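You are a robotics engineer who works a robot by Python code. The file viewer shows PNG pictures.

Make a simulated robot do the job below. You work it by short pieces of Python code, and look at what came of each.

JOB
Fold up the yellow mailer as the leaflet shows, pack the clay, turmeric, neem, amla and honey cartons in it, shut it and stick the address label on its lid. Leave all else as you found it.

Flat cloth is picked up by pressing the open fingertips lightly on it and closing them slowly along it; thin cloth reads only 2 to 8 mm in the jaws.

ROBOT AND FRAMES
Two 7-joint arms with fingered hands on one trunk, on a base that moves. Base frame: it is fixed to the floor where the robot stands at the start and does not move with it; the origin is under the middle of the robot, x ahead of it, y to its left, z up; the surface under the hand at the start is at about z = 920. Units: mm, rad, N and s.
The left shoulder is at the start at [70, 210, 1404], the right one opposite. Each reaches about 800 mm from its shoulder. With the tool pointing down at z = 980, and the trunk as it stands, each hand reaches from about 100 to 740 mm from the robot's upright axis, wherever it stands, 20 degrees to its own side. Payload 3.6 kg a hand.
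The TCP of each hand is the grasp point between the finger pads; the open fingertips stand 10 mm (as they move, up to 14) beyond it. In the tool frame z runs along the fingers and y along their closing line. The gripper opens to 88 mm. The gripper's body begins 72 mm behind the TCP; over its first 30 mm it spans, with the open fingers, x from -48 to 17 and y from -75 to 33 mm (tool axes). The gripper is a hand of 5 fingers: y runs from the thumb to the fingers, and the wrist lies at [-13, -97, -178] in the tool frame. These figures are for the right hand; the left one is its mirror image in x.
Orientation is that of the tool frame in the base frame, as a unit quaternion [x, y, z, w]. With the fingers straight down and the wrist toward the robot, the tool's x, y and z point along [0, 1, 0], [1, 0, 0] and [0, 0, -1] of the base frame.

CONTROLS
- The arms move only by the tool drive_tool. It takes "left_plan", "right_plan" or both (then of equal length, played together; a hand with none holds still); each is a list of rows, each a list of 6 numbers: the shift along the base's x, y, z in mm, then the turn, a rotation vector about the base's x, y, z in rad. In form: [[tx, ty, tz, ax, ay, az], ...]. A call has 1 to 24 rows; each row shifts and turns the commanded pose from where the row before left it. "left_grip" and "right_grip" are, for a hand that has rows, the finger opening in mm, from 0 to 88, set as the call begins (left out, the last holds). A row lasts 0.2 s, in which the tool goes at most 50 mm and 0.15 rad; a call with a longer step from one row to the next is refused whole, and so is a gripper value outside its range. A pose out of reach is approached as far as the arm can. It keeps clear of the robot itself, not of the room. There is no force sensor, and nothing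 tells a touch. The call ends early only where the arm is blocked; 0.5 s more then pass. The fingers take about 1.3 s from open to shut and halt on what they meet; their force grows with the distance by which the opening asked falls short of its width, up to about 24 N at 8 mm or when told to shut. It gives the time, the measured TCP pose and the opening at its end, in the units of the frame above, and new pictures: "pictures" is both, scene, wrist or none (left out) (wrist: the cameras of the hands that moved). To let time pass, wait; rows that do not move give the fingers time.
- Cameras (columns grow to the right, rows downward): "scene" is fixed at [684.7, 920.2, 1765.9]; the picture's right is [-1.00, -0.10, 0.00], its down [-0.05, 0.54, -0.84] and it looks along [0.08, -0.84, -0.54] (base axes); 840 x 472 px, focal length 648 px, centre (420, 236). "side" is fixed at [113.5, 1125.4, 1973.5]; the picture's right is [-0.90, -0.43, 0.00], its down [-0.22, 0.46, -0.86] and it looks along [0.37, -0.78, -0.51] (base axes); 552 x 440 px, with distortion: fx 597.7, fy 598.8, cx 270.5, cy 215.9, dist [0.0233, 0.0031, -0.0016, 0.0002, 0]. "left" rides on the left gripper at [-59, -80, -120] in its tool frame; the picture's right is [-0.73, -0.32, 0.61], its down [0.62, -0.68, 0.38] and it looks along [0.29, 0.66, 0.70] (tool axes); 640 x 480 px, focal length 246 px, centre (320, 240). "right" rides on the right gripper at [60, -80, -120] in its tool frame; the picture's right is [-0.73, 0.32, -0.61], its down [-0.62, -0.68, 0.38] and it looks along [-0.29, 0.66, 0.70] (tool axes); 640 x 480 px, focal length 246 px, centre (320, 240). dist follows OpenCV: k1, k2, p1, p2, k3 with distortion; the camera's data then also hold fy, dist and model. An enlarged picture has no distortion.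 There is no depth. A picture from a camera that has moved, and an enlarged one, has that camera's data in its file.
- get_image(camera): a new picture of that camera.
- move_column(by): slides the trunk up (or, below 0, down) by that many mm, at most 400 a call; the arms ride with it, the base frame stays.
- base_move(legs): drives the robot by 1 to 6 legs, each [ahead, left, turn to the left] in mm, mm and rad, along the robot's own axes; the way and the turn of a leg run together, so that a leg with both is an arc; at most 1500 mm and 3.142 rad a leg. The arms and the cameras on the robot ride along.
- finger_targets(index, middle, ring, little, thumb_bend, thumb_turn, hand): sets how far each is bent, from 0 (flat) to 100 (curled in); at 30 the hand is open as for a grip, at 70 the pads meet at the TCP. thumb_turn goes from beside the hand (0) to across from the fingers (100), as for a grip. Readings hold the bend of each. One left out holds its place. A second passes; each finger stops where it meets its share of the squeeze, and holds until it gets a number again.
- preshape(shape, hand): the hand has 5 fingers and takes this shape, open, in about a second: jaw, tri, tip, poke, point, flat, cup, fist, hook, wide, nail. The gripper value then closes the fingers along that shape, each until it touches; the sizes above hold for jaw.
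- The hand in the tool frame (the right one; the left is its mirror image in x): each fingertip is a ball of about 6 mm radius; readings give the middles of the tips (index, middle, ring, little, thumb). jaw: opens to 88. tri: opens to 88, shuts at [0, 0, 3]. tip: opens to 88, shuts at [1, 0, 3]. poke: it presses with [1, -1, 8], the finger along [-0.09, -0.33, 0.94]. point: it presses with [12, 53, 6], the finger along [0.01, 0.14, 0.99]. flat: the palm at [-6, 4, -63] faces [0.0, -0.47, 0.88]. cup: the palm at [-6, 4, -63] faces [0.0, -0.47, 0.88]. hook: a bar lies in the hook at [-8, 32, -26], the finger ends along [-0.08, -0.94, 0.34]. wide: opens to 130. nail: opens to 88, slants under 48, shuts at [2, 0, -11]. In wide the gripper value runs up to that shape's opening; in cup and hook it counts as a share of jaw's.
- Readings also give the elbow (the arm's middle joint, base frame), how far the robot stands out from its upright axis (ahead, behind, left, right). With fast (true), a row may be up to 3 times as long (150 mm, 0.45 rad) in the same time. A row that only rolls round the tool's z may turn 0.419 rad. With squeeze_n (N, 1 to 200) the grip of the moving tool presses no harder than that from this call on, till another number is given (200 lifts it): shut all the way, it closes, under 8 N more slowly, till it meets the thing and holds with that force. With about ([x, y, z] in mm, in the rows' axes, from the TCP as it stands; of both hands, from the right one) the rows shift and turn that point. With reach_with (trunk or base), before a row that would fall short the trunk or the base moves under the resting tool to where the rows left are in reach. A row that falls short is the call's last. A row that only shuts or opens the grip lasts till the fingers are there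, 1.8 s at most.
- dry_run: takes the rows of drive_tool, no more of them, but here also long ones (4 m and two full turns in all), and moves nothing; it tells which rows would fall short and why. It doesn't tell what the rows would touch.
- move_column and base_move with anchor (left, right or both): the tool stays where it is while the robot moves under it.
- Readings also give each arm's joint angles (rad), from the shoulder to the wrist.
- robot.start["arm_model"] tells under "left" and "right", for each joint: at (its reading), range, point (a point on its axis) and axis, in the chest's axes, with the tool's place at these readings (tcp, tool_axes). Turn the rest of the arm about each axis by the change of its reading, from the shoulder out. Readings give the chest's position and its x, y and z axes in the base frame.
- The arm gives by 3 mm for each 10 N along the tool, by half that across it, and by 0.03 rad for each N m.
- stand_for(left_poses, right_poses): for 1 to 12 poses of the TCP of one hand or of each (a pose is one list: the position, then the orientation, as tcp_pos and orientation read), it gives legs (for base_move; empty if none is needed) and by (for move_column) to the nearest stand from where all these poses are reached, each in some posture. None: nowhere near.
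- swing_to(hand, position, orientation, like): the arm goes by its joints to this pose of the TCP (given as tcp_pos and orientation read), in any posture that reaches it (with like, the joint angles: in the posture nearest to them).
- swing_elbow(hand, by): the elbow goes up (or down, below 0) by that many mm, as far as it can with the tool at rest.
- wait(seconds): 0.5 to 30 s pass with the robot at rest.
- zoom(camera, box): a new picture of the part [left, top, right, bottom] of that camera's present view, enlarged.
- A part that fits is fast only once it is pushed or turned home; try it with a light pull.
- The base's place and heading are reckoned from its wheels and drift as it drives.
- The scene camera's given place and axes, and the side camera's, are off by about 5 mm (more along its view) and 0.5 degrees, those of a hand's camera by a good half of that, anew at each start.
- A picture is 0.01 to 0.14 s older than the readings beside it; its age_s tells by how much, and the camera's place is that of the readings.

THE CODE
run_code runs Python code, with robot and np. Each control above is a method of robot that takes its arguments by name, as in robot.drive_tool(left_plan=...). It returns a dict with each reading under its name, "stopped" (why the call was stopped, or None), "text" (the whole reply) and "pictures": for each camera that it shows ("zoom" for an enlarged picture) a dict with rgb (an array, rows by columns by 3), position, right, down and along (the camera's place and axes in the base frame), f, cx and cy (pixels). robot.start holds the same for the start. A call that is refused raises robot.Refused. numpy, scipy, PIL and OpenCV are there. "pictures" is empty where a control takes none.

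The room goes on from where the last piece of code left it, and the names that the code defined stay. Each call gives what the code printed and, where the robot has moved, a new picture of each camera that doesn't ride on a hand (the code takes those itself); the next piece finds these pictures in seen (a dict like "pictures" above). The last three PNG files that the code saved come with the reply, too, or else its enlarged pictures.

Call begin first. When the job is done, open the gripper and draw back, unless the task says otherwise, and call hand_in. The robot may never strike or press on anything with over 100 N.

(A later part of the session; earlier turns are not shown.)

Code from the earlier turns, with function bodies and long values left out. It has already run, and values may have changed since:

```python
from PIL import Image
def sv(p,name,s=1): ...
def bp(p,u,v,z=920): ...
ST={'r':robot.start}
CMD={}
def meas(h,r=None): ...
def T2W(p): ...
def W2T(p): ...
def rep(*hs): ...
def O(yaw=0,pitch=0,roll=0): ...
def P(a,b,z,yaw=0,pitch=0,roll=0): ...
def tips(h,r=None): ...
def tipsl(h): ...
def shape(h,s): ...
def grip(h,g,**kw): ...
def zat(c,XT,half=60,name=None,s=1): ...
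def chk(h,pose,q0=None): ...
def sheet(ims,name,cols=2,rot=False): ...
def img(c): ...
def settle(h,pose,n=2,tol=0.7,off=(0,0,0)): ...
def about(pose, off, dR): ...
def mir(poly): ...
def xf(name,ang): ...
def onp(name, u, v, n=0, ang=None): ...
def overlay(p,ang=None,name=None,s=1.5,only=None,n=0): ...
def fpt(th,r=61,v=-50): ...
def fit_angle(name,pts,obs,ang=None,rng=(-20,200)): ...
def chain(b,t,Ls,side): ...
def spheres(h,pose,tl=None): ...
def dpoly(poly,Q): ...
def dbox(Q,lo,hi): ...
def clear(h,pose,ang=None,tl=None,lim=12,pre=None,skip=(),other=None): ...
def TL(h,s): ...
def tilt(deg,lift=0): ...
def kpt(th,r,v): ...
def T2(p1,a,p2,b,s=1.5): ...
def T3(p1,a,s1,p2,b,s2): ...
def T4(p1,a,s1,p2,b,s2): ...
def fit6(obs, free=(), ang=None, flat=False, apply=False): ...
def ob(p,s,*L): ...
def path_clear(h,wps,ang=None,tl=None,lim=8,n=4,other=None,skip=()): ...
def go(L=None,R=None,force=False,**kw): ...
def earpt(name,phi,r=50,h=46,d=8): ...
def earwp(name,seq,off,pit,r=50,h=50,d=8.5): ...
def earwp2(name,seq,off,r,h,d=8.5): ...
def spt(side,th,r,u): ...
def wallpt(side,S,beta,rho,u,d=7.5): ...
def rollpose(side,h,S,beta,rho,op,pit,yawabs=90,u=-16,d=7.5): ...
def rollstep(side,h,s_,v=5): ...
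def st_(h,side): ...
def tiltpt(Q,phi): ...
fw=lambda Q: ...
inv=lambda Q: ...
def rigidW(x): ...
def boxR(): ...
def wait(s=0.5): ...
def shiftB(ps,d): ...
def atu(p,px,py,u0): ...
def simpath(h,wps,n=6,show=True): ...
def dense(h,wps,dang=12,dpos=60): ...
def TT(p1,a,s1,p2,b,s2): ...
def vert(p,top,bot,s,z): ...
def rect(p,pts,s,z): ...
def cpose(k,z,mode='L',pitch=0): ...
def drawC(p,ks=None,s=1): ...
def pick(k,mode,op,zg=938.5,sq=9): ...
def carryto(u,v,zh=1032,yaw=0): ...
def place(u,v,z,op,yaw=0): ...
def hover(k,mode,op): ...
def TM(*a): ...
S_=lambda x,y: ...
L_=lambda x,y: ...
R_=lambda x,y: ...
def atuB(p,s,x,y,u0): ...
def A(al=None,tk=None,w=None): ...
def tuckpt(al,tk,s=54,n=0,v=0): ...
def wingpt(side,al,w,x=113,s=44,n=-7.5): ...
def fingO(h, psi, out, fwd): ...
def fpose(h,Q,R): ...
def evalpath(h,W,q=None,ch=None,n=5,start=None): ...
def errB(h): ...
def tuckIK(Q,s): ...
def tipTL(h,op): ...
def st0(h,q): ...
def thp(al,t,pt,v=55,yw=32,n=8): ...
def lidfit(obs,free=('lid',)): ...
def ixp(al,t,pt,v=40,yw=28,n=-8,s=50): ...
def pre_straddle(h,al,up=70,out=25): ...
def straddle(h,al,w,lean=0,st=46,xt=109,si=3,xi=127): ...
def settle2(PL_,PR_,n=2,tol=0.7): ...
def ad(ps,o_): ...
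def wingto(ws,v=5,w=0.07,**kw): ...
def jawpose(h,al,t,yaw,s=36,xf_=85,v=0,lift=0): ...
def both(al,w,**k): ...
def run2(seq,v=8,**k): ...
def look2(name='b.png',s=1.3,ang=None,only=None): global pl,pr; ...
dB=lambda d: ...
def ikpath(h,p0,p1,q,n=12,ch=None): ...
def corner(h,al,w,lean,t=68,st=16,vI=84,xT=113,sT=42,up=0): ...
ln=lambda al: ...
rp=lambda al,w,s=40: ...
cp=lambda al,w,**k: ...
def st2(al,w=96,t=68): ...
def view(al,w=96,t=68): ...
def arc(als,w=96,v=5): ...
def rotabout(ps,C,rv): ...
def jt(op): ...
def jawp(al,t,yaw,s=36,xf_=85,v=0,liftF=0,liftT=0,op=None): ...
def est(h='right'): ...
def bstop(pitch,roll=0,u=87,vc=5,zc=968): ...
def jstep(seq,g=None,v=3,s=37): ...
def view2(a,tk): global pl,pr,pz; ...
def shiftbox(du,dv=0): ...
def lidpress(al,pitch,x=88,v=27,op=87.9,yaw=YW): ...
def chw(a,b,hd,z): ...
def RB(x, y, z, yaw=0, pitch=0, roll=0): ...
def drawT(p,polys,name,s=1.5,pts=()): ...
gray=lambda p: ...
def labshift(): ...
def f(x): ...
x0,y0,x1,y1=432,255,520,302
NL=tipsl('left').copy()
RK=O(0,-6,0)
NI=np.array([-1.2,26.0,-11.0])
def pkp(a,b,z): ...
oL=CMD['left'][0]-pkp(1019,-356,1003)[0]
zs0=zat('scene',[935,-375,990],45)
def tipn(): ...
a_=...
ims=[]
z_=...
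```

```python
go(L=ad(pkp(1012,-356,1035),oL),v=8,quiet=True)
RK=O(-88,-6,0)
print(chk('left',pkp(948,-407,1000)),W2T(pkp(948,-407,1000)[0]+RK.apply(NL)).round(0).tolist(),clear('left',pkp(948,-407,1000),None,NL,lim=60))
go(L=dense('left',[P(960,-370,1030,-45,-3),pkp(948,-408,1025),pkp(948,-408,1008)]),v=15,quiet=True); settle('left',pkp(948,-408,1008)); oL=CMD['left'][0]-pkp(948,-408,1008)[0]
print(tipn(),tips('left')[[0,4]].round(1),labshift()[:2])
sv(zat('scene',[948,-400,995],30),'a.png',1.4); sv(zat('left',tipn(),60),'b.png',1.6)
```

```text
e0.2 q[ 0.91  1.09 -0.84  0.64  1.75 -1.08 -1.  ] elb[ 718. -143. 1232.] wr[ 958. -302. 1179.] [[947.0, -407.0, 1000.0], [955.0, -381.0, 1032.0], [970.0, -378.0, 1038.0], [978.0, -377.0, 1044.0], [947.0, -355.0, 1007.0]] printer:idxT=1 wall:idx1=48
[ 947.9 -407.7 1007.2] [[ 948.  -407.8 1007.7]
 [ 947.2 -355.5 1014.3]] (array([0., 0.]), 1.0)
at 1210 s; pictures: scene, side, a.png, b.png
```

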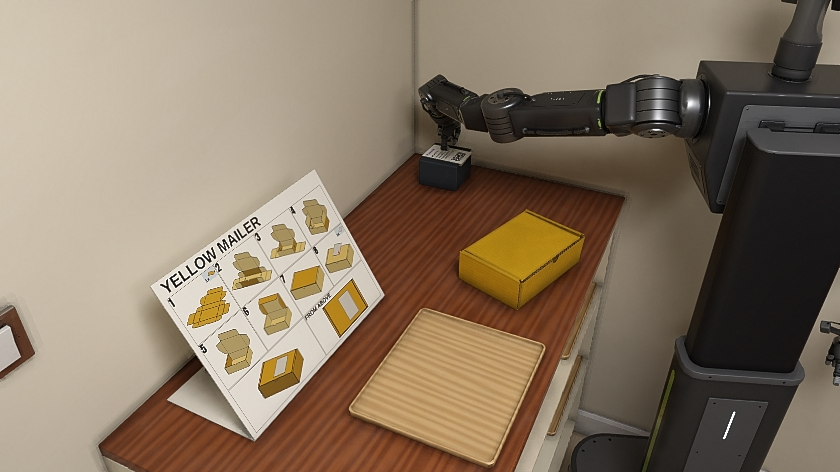

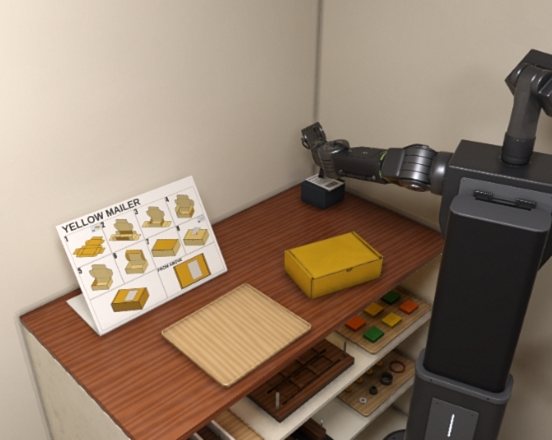

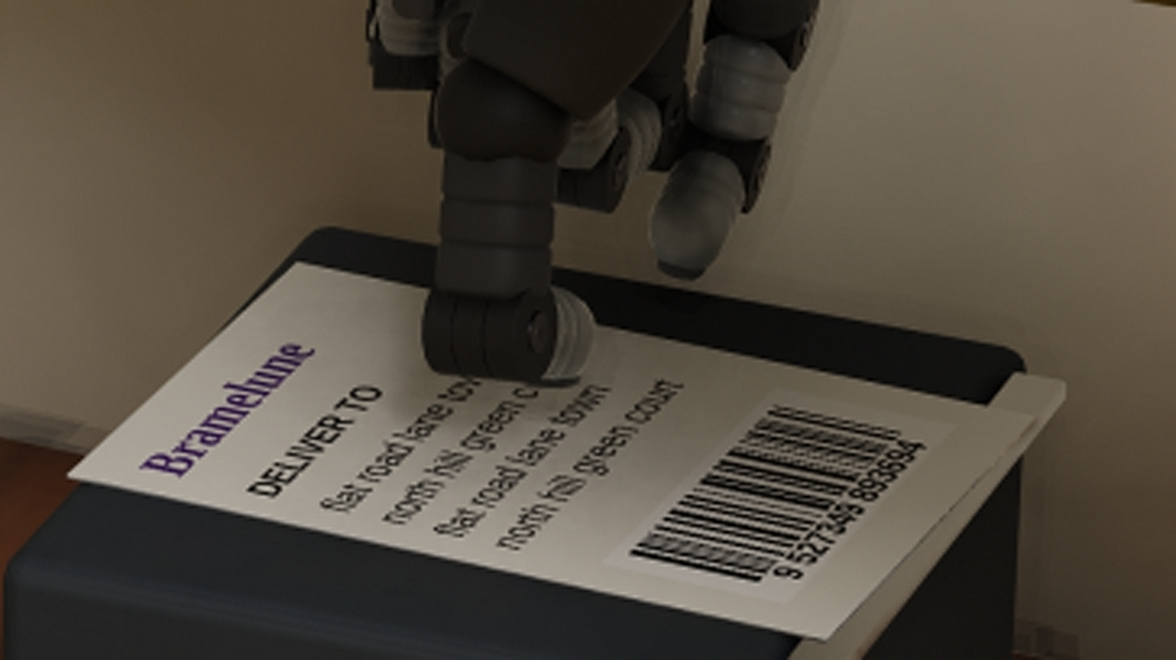

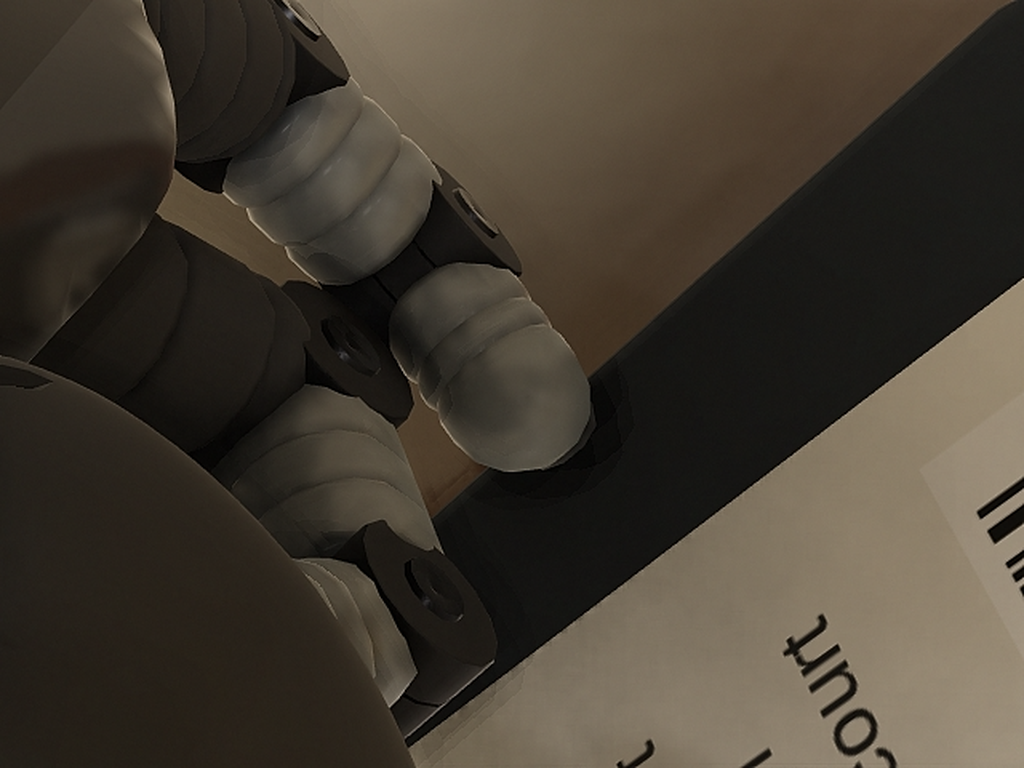

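```python
b_,z_=-408,998.0
go(L=ad(pkp(948,b_,z_),oL),v=2,quiet=True); print(tipn(),tipsl('left')[0],labshift()[:2])
ims=[]
for i in range(6):
    b_+=2.5
    go(L=ad(pkp(948,b_,z_),oL),v=1.3,quiet=True); d,mx,z=labshift()
    print(round(b_,1),tipn(),tipsl('left')[0],d,mx)
    zz_=zat('scene',[948,-400,995],30); ims.append(Image.fromarray(zz_['rgb'].astype(np.uint8)).crop((250,100,670,370)))
    if np.linalg.norm(d)>2: break
sheet(ims,'a.png',cols=3); sv(zat('left',tipn(),50),'b.png',1.6)
```

```text
[ 945.7 -408.4  999.9] [ -1.3  25.2 -11.9] (array([0., 0.]), 0.99)
-405.5 [ 947.1 -405.4 1001. ] [  0.9  26.4 -11.1] [0. 0.] 0.99
-403.0 [ 946.2 -403.8 1003.4] [ -0.2  27.8 -10. ] [0. 0.] 0.99
-400.5 [ 946.3 -403.5 1003.5] [ -0.2  27.8 -10. ] [0. 0.] 0.99
-398.0 [ 945.9 -399.7 1000.8] [ -1.1  25.9 -10.7] [0. 0.] 0.99
-395.5 [ 945.1 -397.7 1001.1] [ -1.1  25.9 -10.7] [0. 0.] 0.99
-393.0 [ 945.2 -397.2 1002. ] [ -0.1  26.8 -10.5] [0. 0.] 0.99
at 1216 s; pictures: scene, side, a.png, b.png
```

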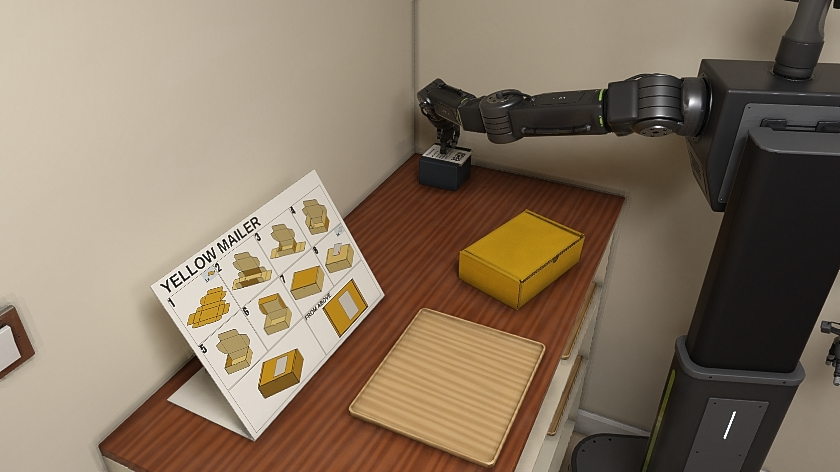

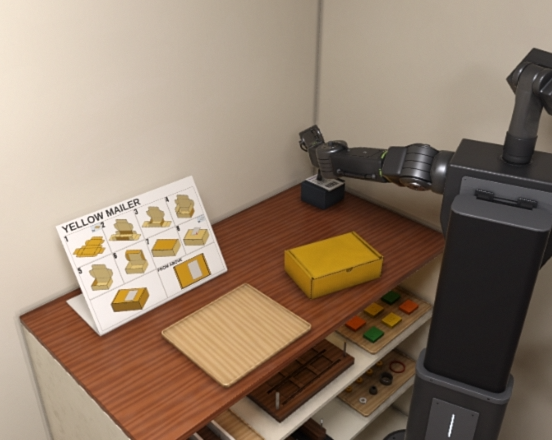

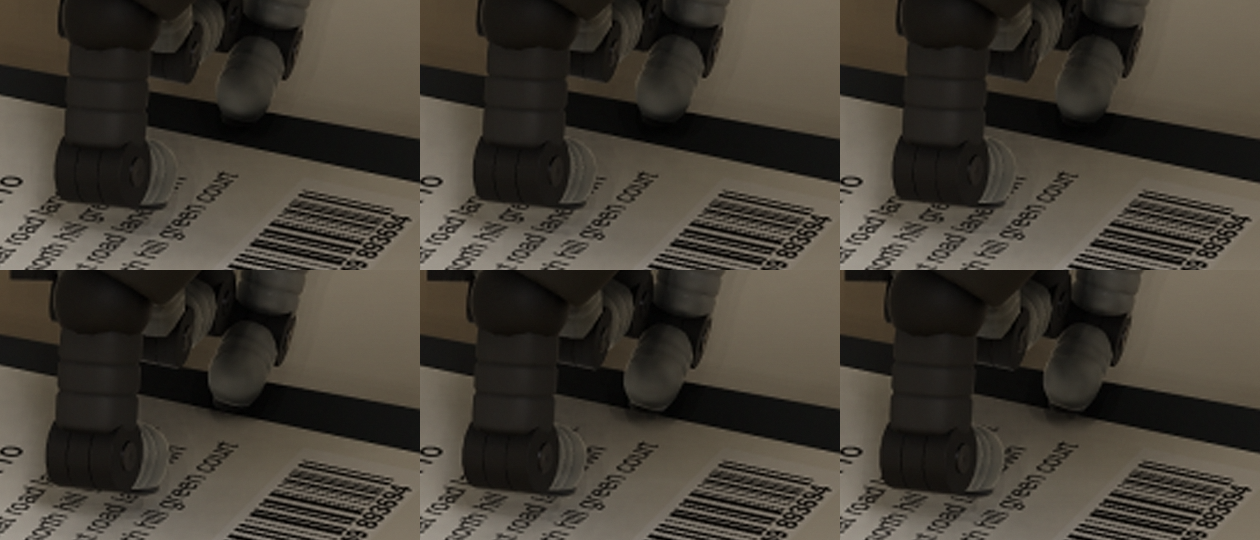

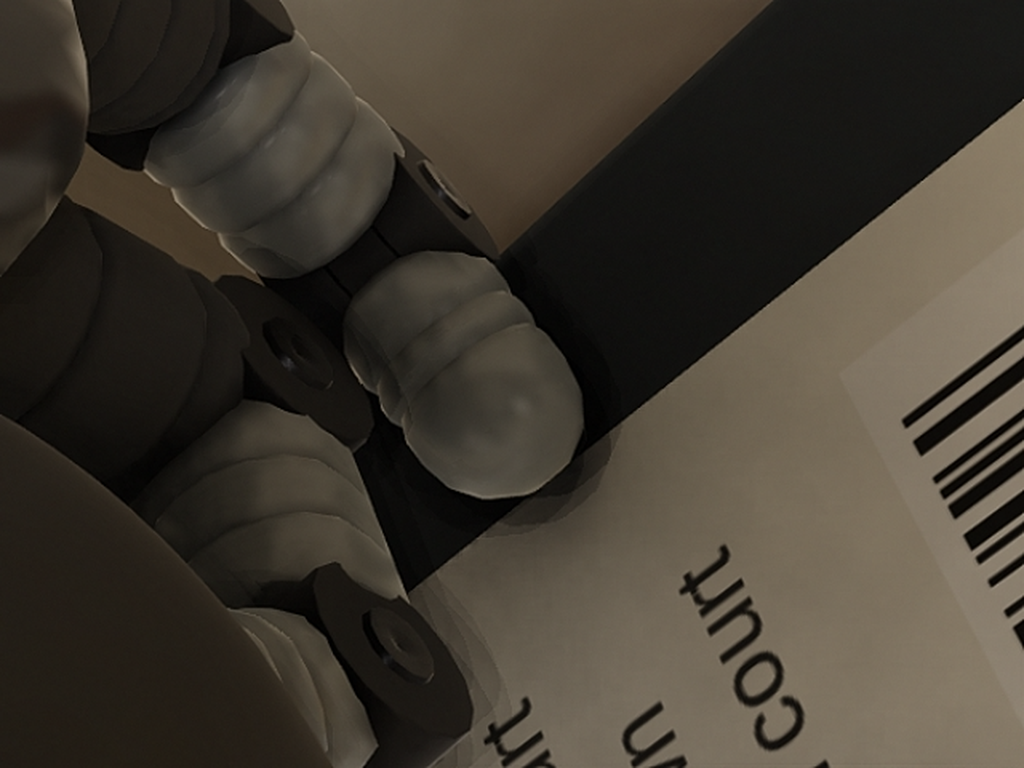

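```python
ims=[]
for i in range(4):
    b_+=2.5
    go(L=ad(pkp(948,b_,z_),oL),v=1.3,quiet=True); d,mx,z=labshift()
    print(round(b_,1),tipn(),tipsl('left')[0],d,mx)
    zz_=zat('scene',[948,-400,995],30); ims.append(Image.fromarray(zz_['rgb'].astype(np.uint8)).crop((250,100,670,370)))
    if np.linalg.norm(d)>2: break
sheet(ims,'a.png',cols=2); sv(zat('left',tipn(),50),'b.png',1.6)
```

```text
-390.5 [ 944.5 -395.6 1002.2] [ -1.   29.2 -10.8] [0. 0.] 0.99
-388.0 [ 944.4 -393.5 1002.4] [  0.   29.3 -10.3] [0. 0.] 0.98
-385.5 [ 945.6 -382.8  998.6] [ -1.1  22.7 -11.4] [47.8 -0.5] 0.35
at 1219 s; pictures: scene, side, a.png, b.png
```

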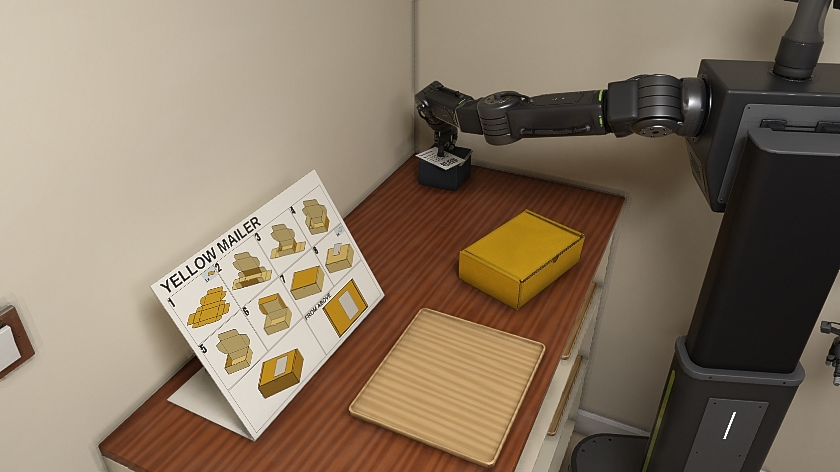

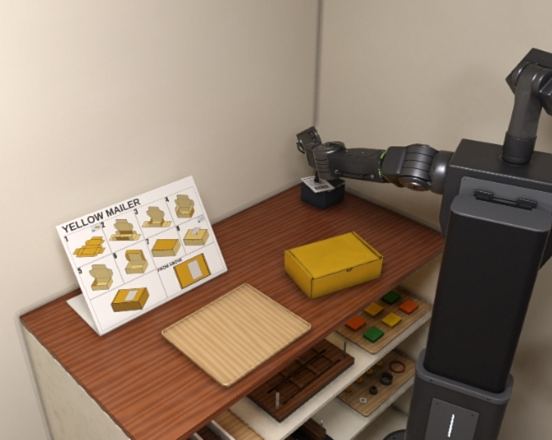

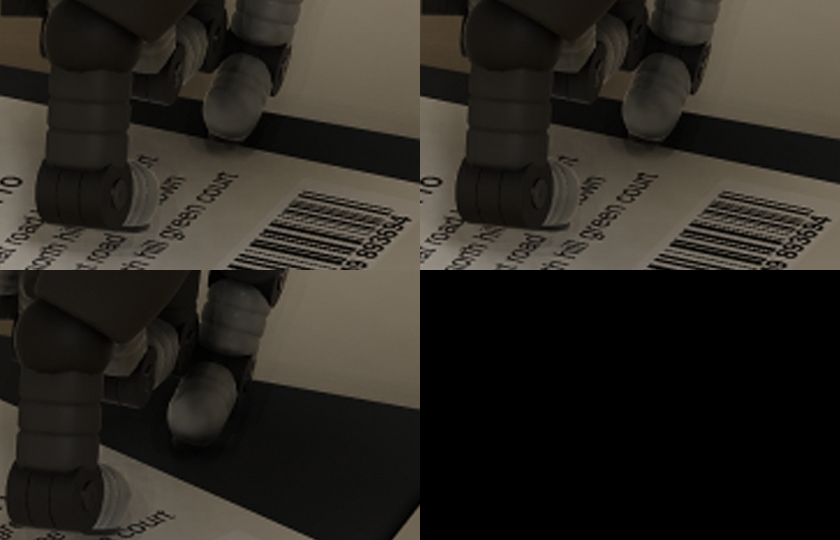

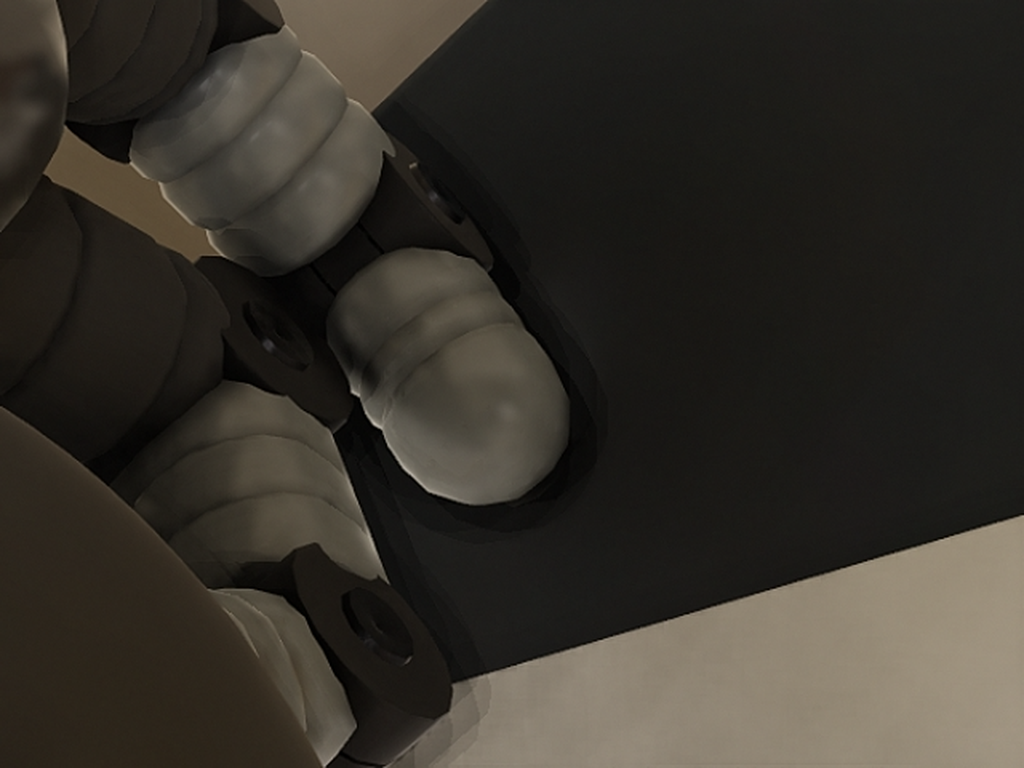

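```python
zs1=zat('scene',[948,-330,985],42); sv(zs1,'a.png',1.6)
zd1=zat('side',[948,-330,985],36); sv(zd1,'b.png',2)
ld1=img('left'); sv(ld1,'c.png',1.6)
```

```text
at 1219 s; pictures: a.png, b.png, c.png
```

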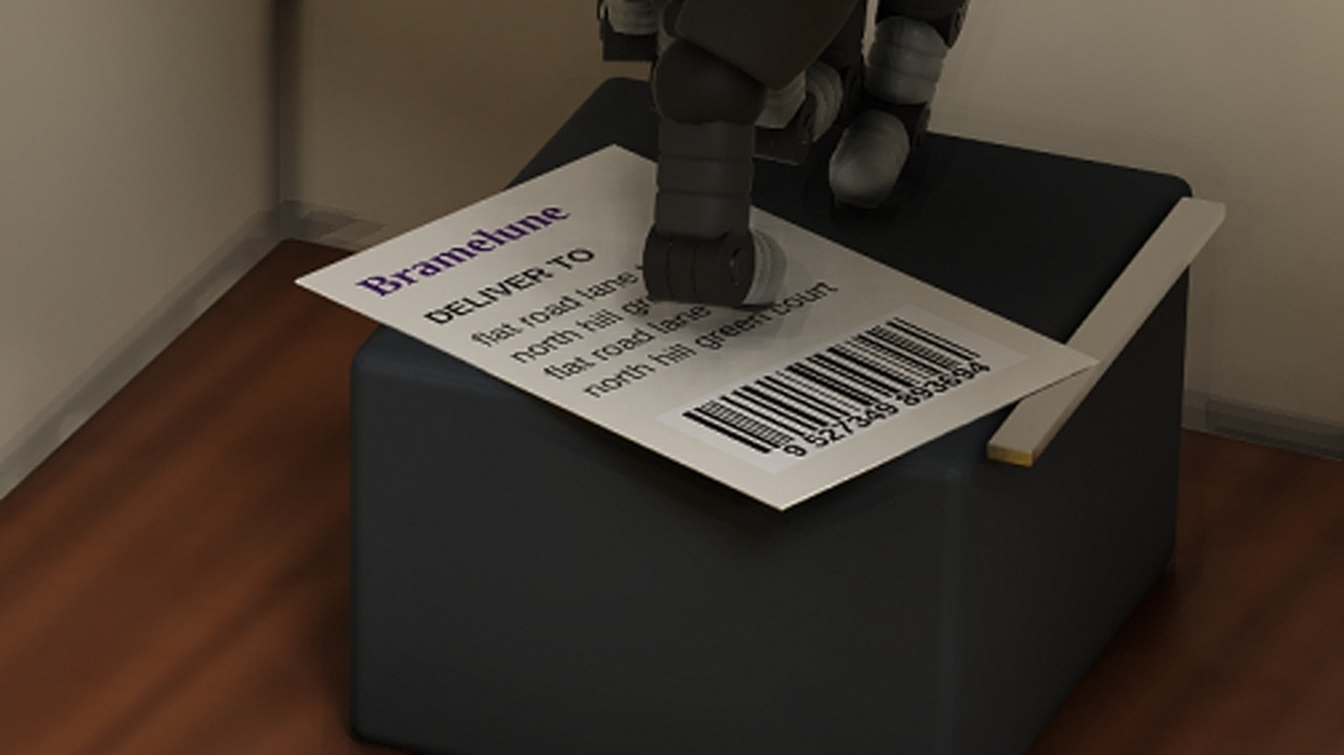

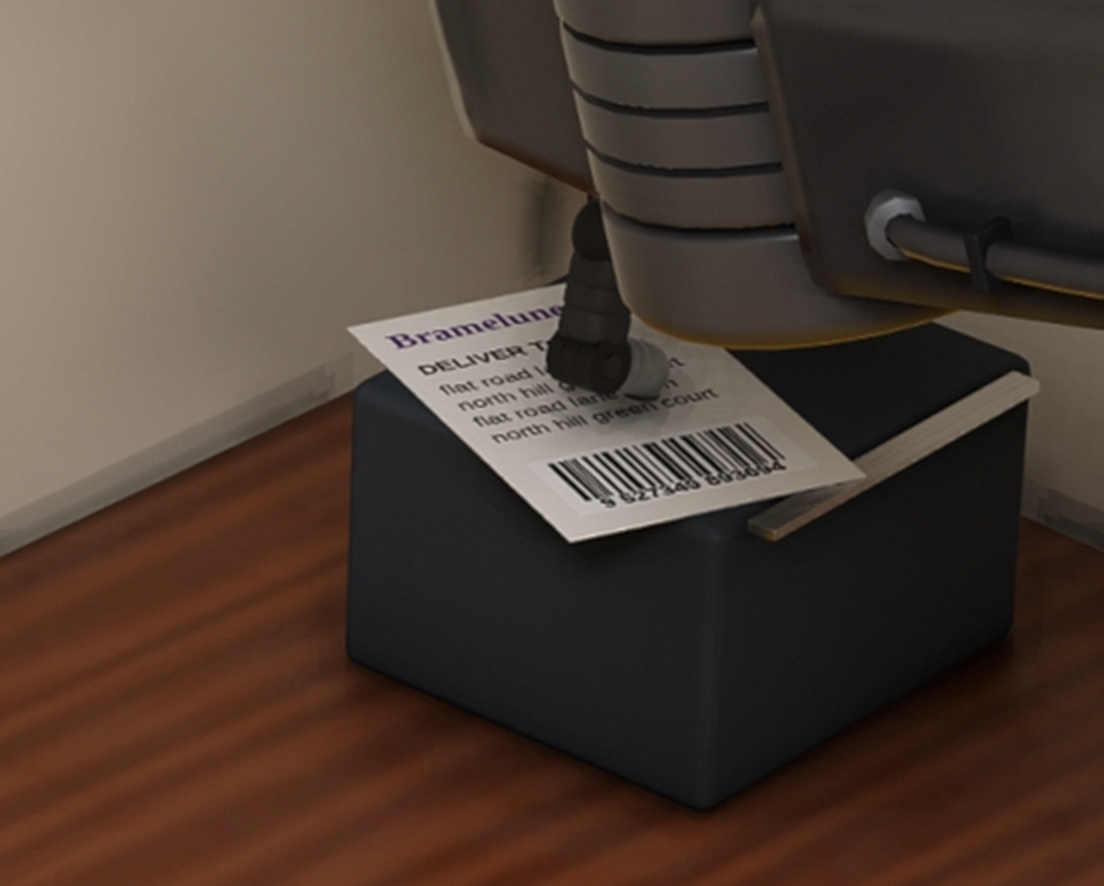

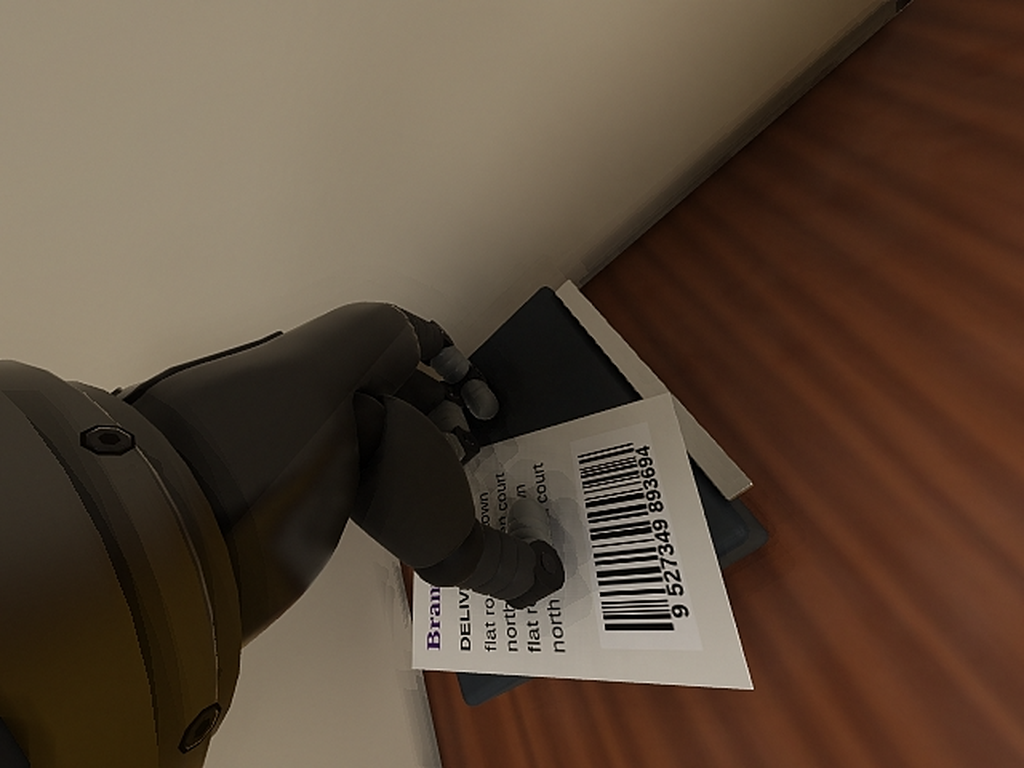

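```python
print(rect(zs1,[(295,281),(615,145),(1100,361),(783,511)],1.6,993.5),[W2T(bp(zs1,x/1.6,y/1.6,993.5)).round(1)[:2].tolist() for x,y in [(295,281),(615,145),(1100,361),(783,511),(1032,450),(1224,204)]])
print([W2T(bp(ld1,x/1.6,y/1.6,993.5)).round(1)[:2].tolist() for x,y in [(413,668),(669,393),(752,689),(752,483),(569,281)]])
go(L=ad(pkp(948,-386,1008),oL),v=2.5,quiet=True); go(L=ad(pkp(948,-386,1060),oL),v=12,quiet=True)
ps=P(975,-255,1050,-50,5); print(chk('left',ps)); go(L=dense('left',[ps]),v=25)
le1=zat('left',[950,-320,994],140); sv(le1,'a.png',1.6)
ps=P(1010,-320,1060,-75,0); print(chk('left',ps)); go(L=dense('left',[ps]),v=25)
le2=zat('left',[950,-320,994],170); sv(le2,'b.png',1.6)
```

```text
{'c': array([ 948.2, -337.7]), 'L': np.float64(114.4), 'W': np.float64(76.6), 'ang': np.float64(-20.8)} [[1015.1, -322.3], [988.1, -393.8], [881.7, -353.5], [907.8, -281.3], [879.6, -318.7], [884.9, -417.9]]
[[1021.9, -311.5], [888.3, -344.2], [914.4, -272.3], [885.7, -310.1], [892.3, -409.4]]
e0.2 q[ 0.31  1.78 -0.94  1.37  2.14 -0.3  -0.27] elb[ 713.   -1. 1361.] wr[ 913. -161. 1219.]
L t1225 T [ 975.7 -253.4 1048.5] err [ 0.7  1.6 -1.5] rot [-0.1 -0.1  0.1] g 41.0 elbT [ 711.   -0. 1356.] q [ 0.37  1.77 -0.98  1.35  2.14 -0.31 -0.28]
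e0.1 q[ 0.92  1.22 -0.71  0.58  1.76 -1.11 -0.95] elb[ 728. -111. 1260.] wr[ 997. -223. 1238.]
L t1226 T [1010.5 -321.  1056.8] err [ 0.5 -1.  -3.2] rot [-0.   0.1  0.3] g 41.0 elbT [ 727. -113. 1261.] q [ 0.94  1.21 -0.73  0.55  1.78 -1.11 -0.97]
at 1227 s; pictures: scene, side, a.png, b.png
```

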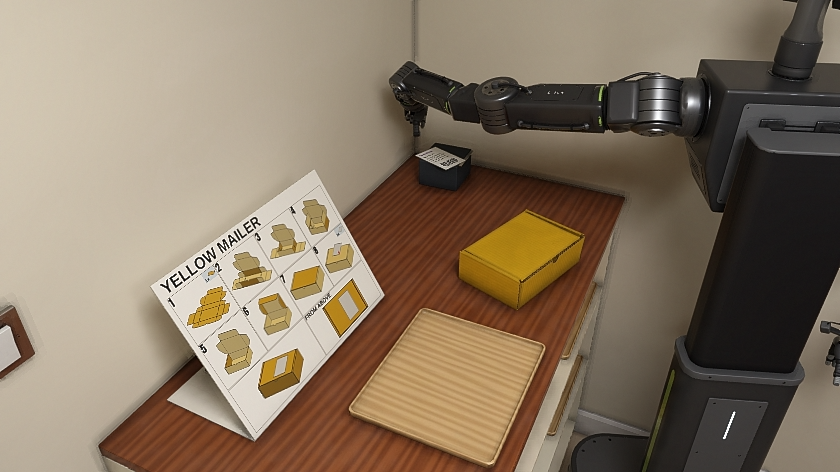

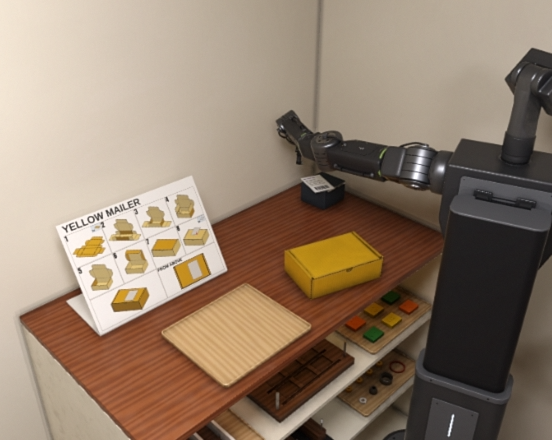

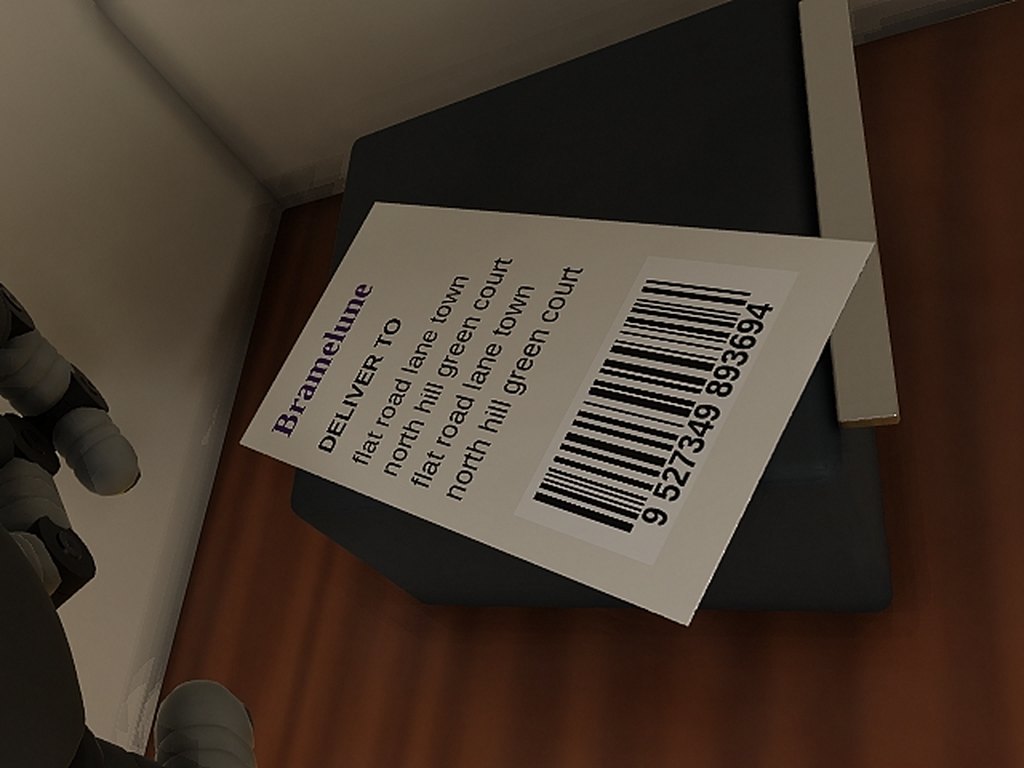

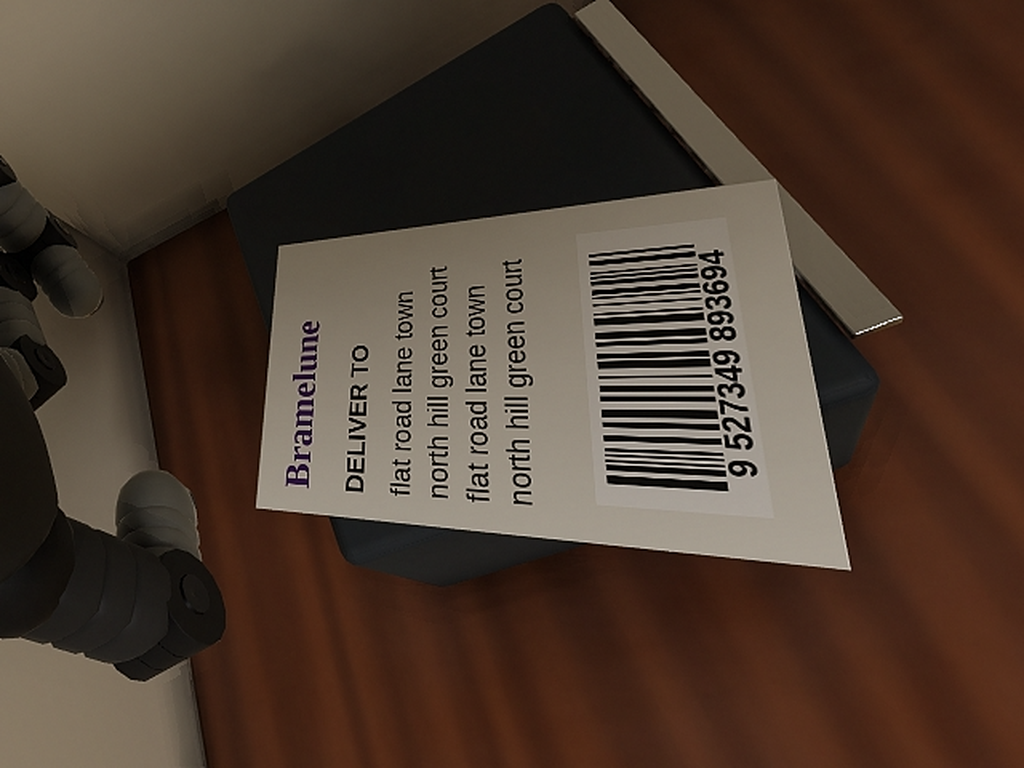

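```python
C4={}
for nm,a,b in [('FL',(239,443),(256,508)),('FR',(376,202),(279,245)),('NR',(875,243),(776,180)),('NL',(690,625),(851,570))]:
    X,e=TT(le1,a,1.6,le2,b,1.6); C4[nm]=X; print(nm,X,e)
print(rect(le1,[(239,443),(376,202),(875,243),(690,625)],1.6,993.7),rect(le2,[(256,508),(279,245),(776,180),(851,570)],1.6,993.7))
ps=P(958,-312,1050,-20.5,0); print(chk('left',ps)); go(L=dense('left',[ps]),v=25)
shape('left','wide'); WT={}
for g in (130,108,114,120,126):
    grip('left',g); wait(0.5); WT[g]=tipsl('left').copy(); print(g,WT[g].round(1).tolist(),ST['r']['left_grip_width'])
    if g==114: sv(zat('scene',[955,-322,1060],48),'a.png',1.5); sv(zat('left',[958,-312,1050],170),'b.png',1.6)
```

```text
FL [1019.7 -309.7  996.3] [0.7, 0.7]
FR [ 994.  -380.8  996.2] [0.9, 0.9]
NR [ 888.  -341.4  996.8] [0.8, 0.8]
NL [ 913.4 -271.2  996.2] [0.7, 0.7]
{'c': array([ 955.4, -326.7]), 'L': np.float64(114.6), 'W': np.float64(76.1), 'ang': np.float64(-20.0)} {'c': array([ 953.6, -327.5]), 'L': np.float64(114.7), 'W': np.float64(76.6), 'ang': np.float64(-20.1)}
e0.0 q[ 0.53  1.55 -0.8   1.46  1.01 -0.89  1.03] elb[ 723.  -26. 1304.] wr[ 872. -266. 1228.]
L t1229 T [ 959.7 -313.8 1048.1] err [ 1.7 -1.8 -1.9] rot [-0.1 -0.1  0.1] g 41.0 elbT [ 722.  -30. 1305.] q [ 0.6   1.55 -0.87  1.46  1.02 -0.88  1.03]
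130 [[-5.0, 70.3, -12.3], [9.0, 71.0, -11.2], [22.9, 71.0, -14.2], [38.7, 64.7, -33.1], [-0.5, -71.7, -12.8]] 129.9
108 [[-4.7, 59.3, -3.6], [9.1, 60.4, -3.6], [23.1, 61.3, -6.0], [36.4, 56.1, -22.3], [-0.3, -60.2, -3.7]] 108.3
114 [[-4.7, 61.7, -5.8], [9.2, 62.8, -5.1], [23.1, 62.9, -8.3], [35.3, 56.9, -23.5], [-0.2, -62.7, -5.2]] 113.5
120 [[-5.1, 65.2, -7.9], [9.3, 65.4, -6.9], [23.5, 66.2, -11.0], [37.7, 62.3, -27.9], [-0.4, -65.6, -8.0]] 119.6
126 [[-4.9, 68.4, -11.2], [9.4, 68.9, -9.6], [22.7, 68.7, -12.7], [37.1, 62.0, -27.8], [-0.6, -69.2, -9.8]] 126.8
at 1237 s; pictures: scene, side, a.png, b.png
```

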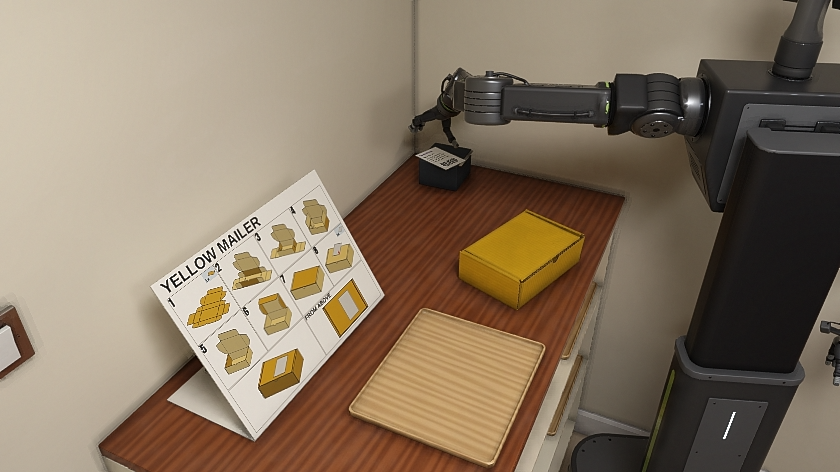

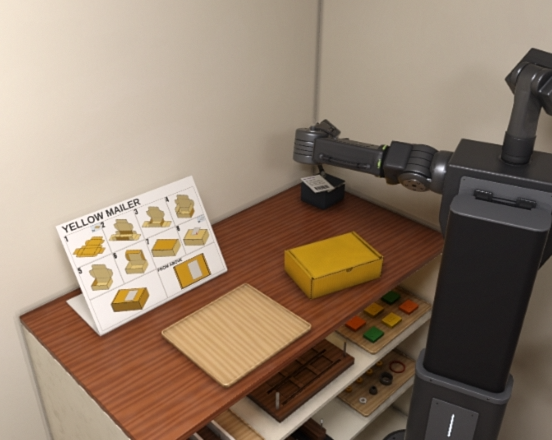

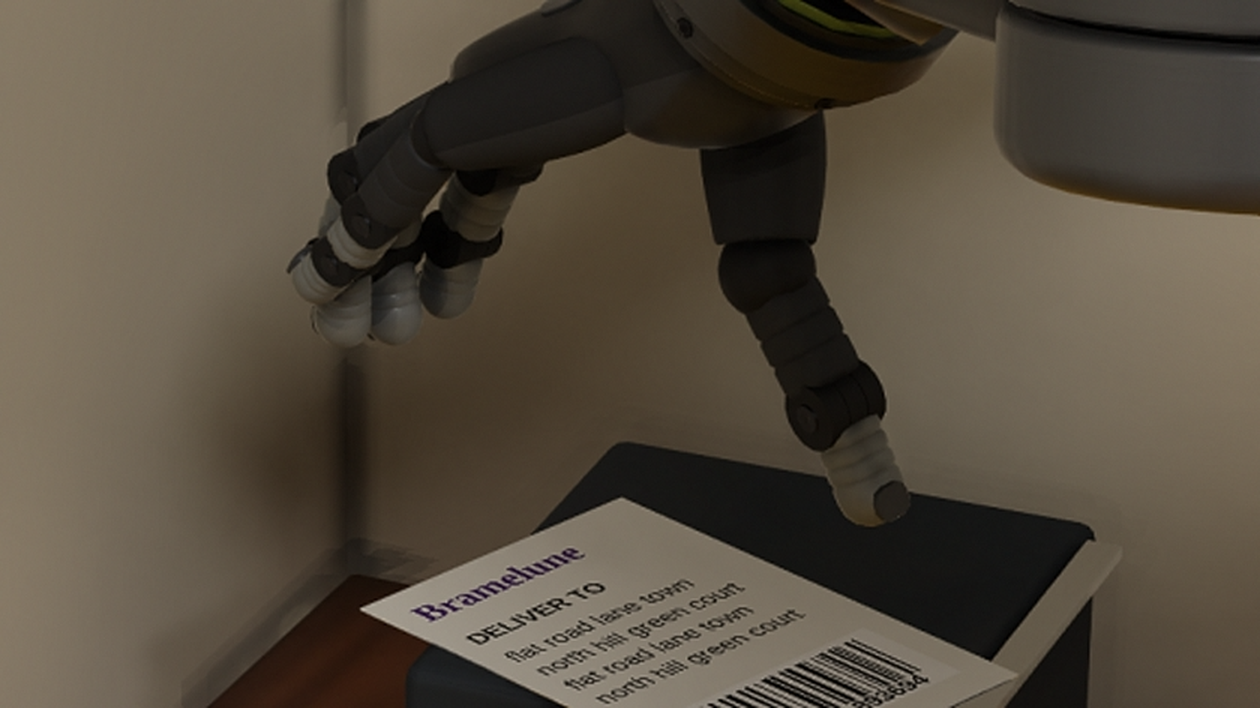

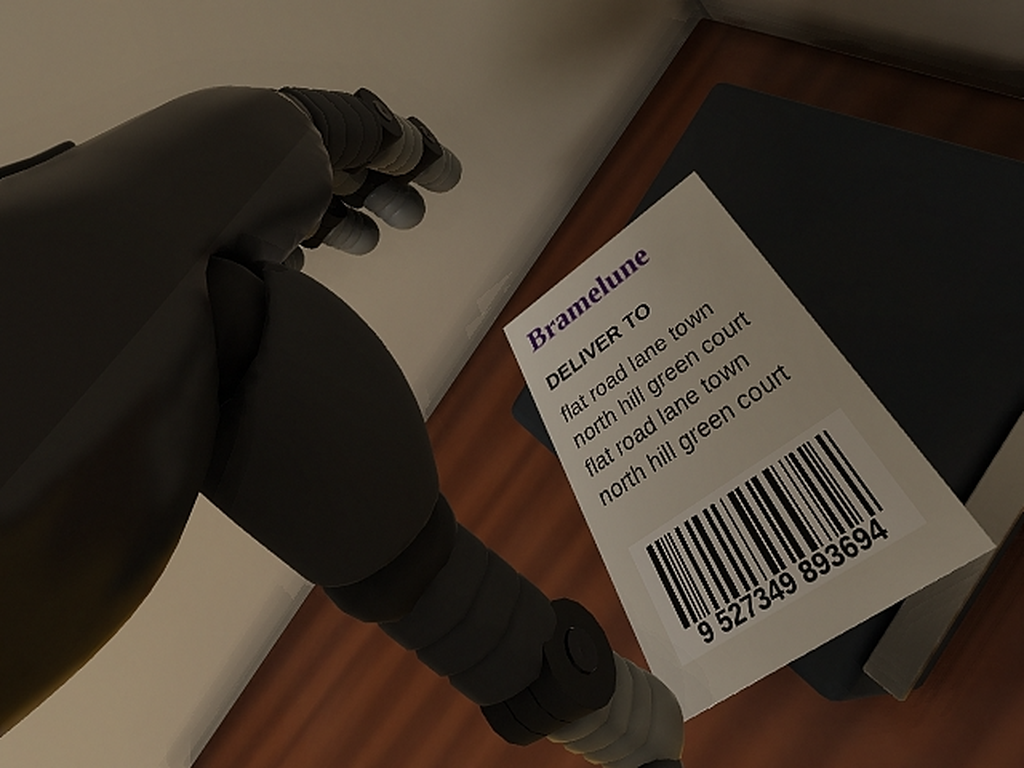

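```python
LC=np.array([954.5,-327.0]); LA=-20.1; e_=np.array([np.cos(np.radians(LA)),np.sin(np.radians(LA))]); n_=np.array([-e_[1],e_[0]])
G=LC+23.1*n_+0.1*e_
gp=lambda z:P(G[0],G[1],z,LA,0)
print(G,chk('left',gp(988)))
go(L=gp(1003),v=10,quiet=True); settle('left',gp(1003),); oL=CMD['left'][0]-gp(1003)[0]; rep('left')
LAB=[(*(LC+s1*57.2*e_+s2*38.1*n_),993.7) for s1,s2 in [(1,1),(1,-1),(-1,-1),(-1,1)]]
lf1=zat('left',[955,-312,995],200); drawT(lf1,[LAB],'b.png',1.8,tips('left')[[0,1,2,4]])
sv(zat('scene',[955,-322,1000],42),'a.png',1.5); print(tips('left').round(1))
```

```text
[ 962.53 -305.34] e0.2 q[ 0.54  1.47 -0.93  1.36  0.94 -0.76  1.1 ] elb[ 724.  -38. 1280.] wr[ 876. -260. 1166.]
L t1239 T [ 960.7 -304.4 1002.7] err [ 0.8 -2.  -1.7] rot [0.  0.2 0.3] g 126.8 elbT [ 723.  -32. 1290.] q [ 0.53  1.51 -0.92  1.4   0.97 -0.78  1.09]
[[1023.4 -332.2 1013.7]
 [1028.8 -318.9 1012.1]
 [1033.1 -306.3 1015.2]
 [1031.7 -290.5 1030.3]
 [ 895.5 -281.4 1012.7]]
at 1239 s; pictures: scene, side, b.png, a.png
```

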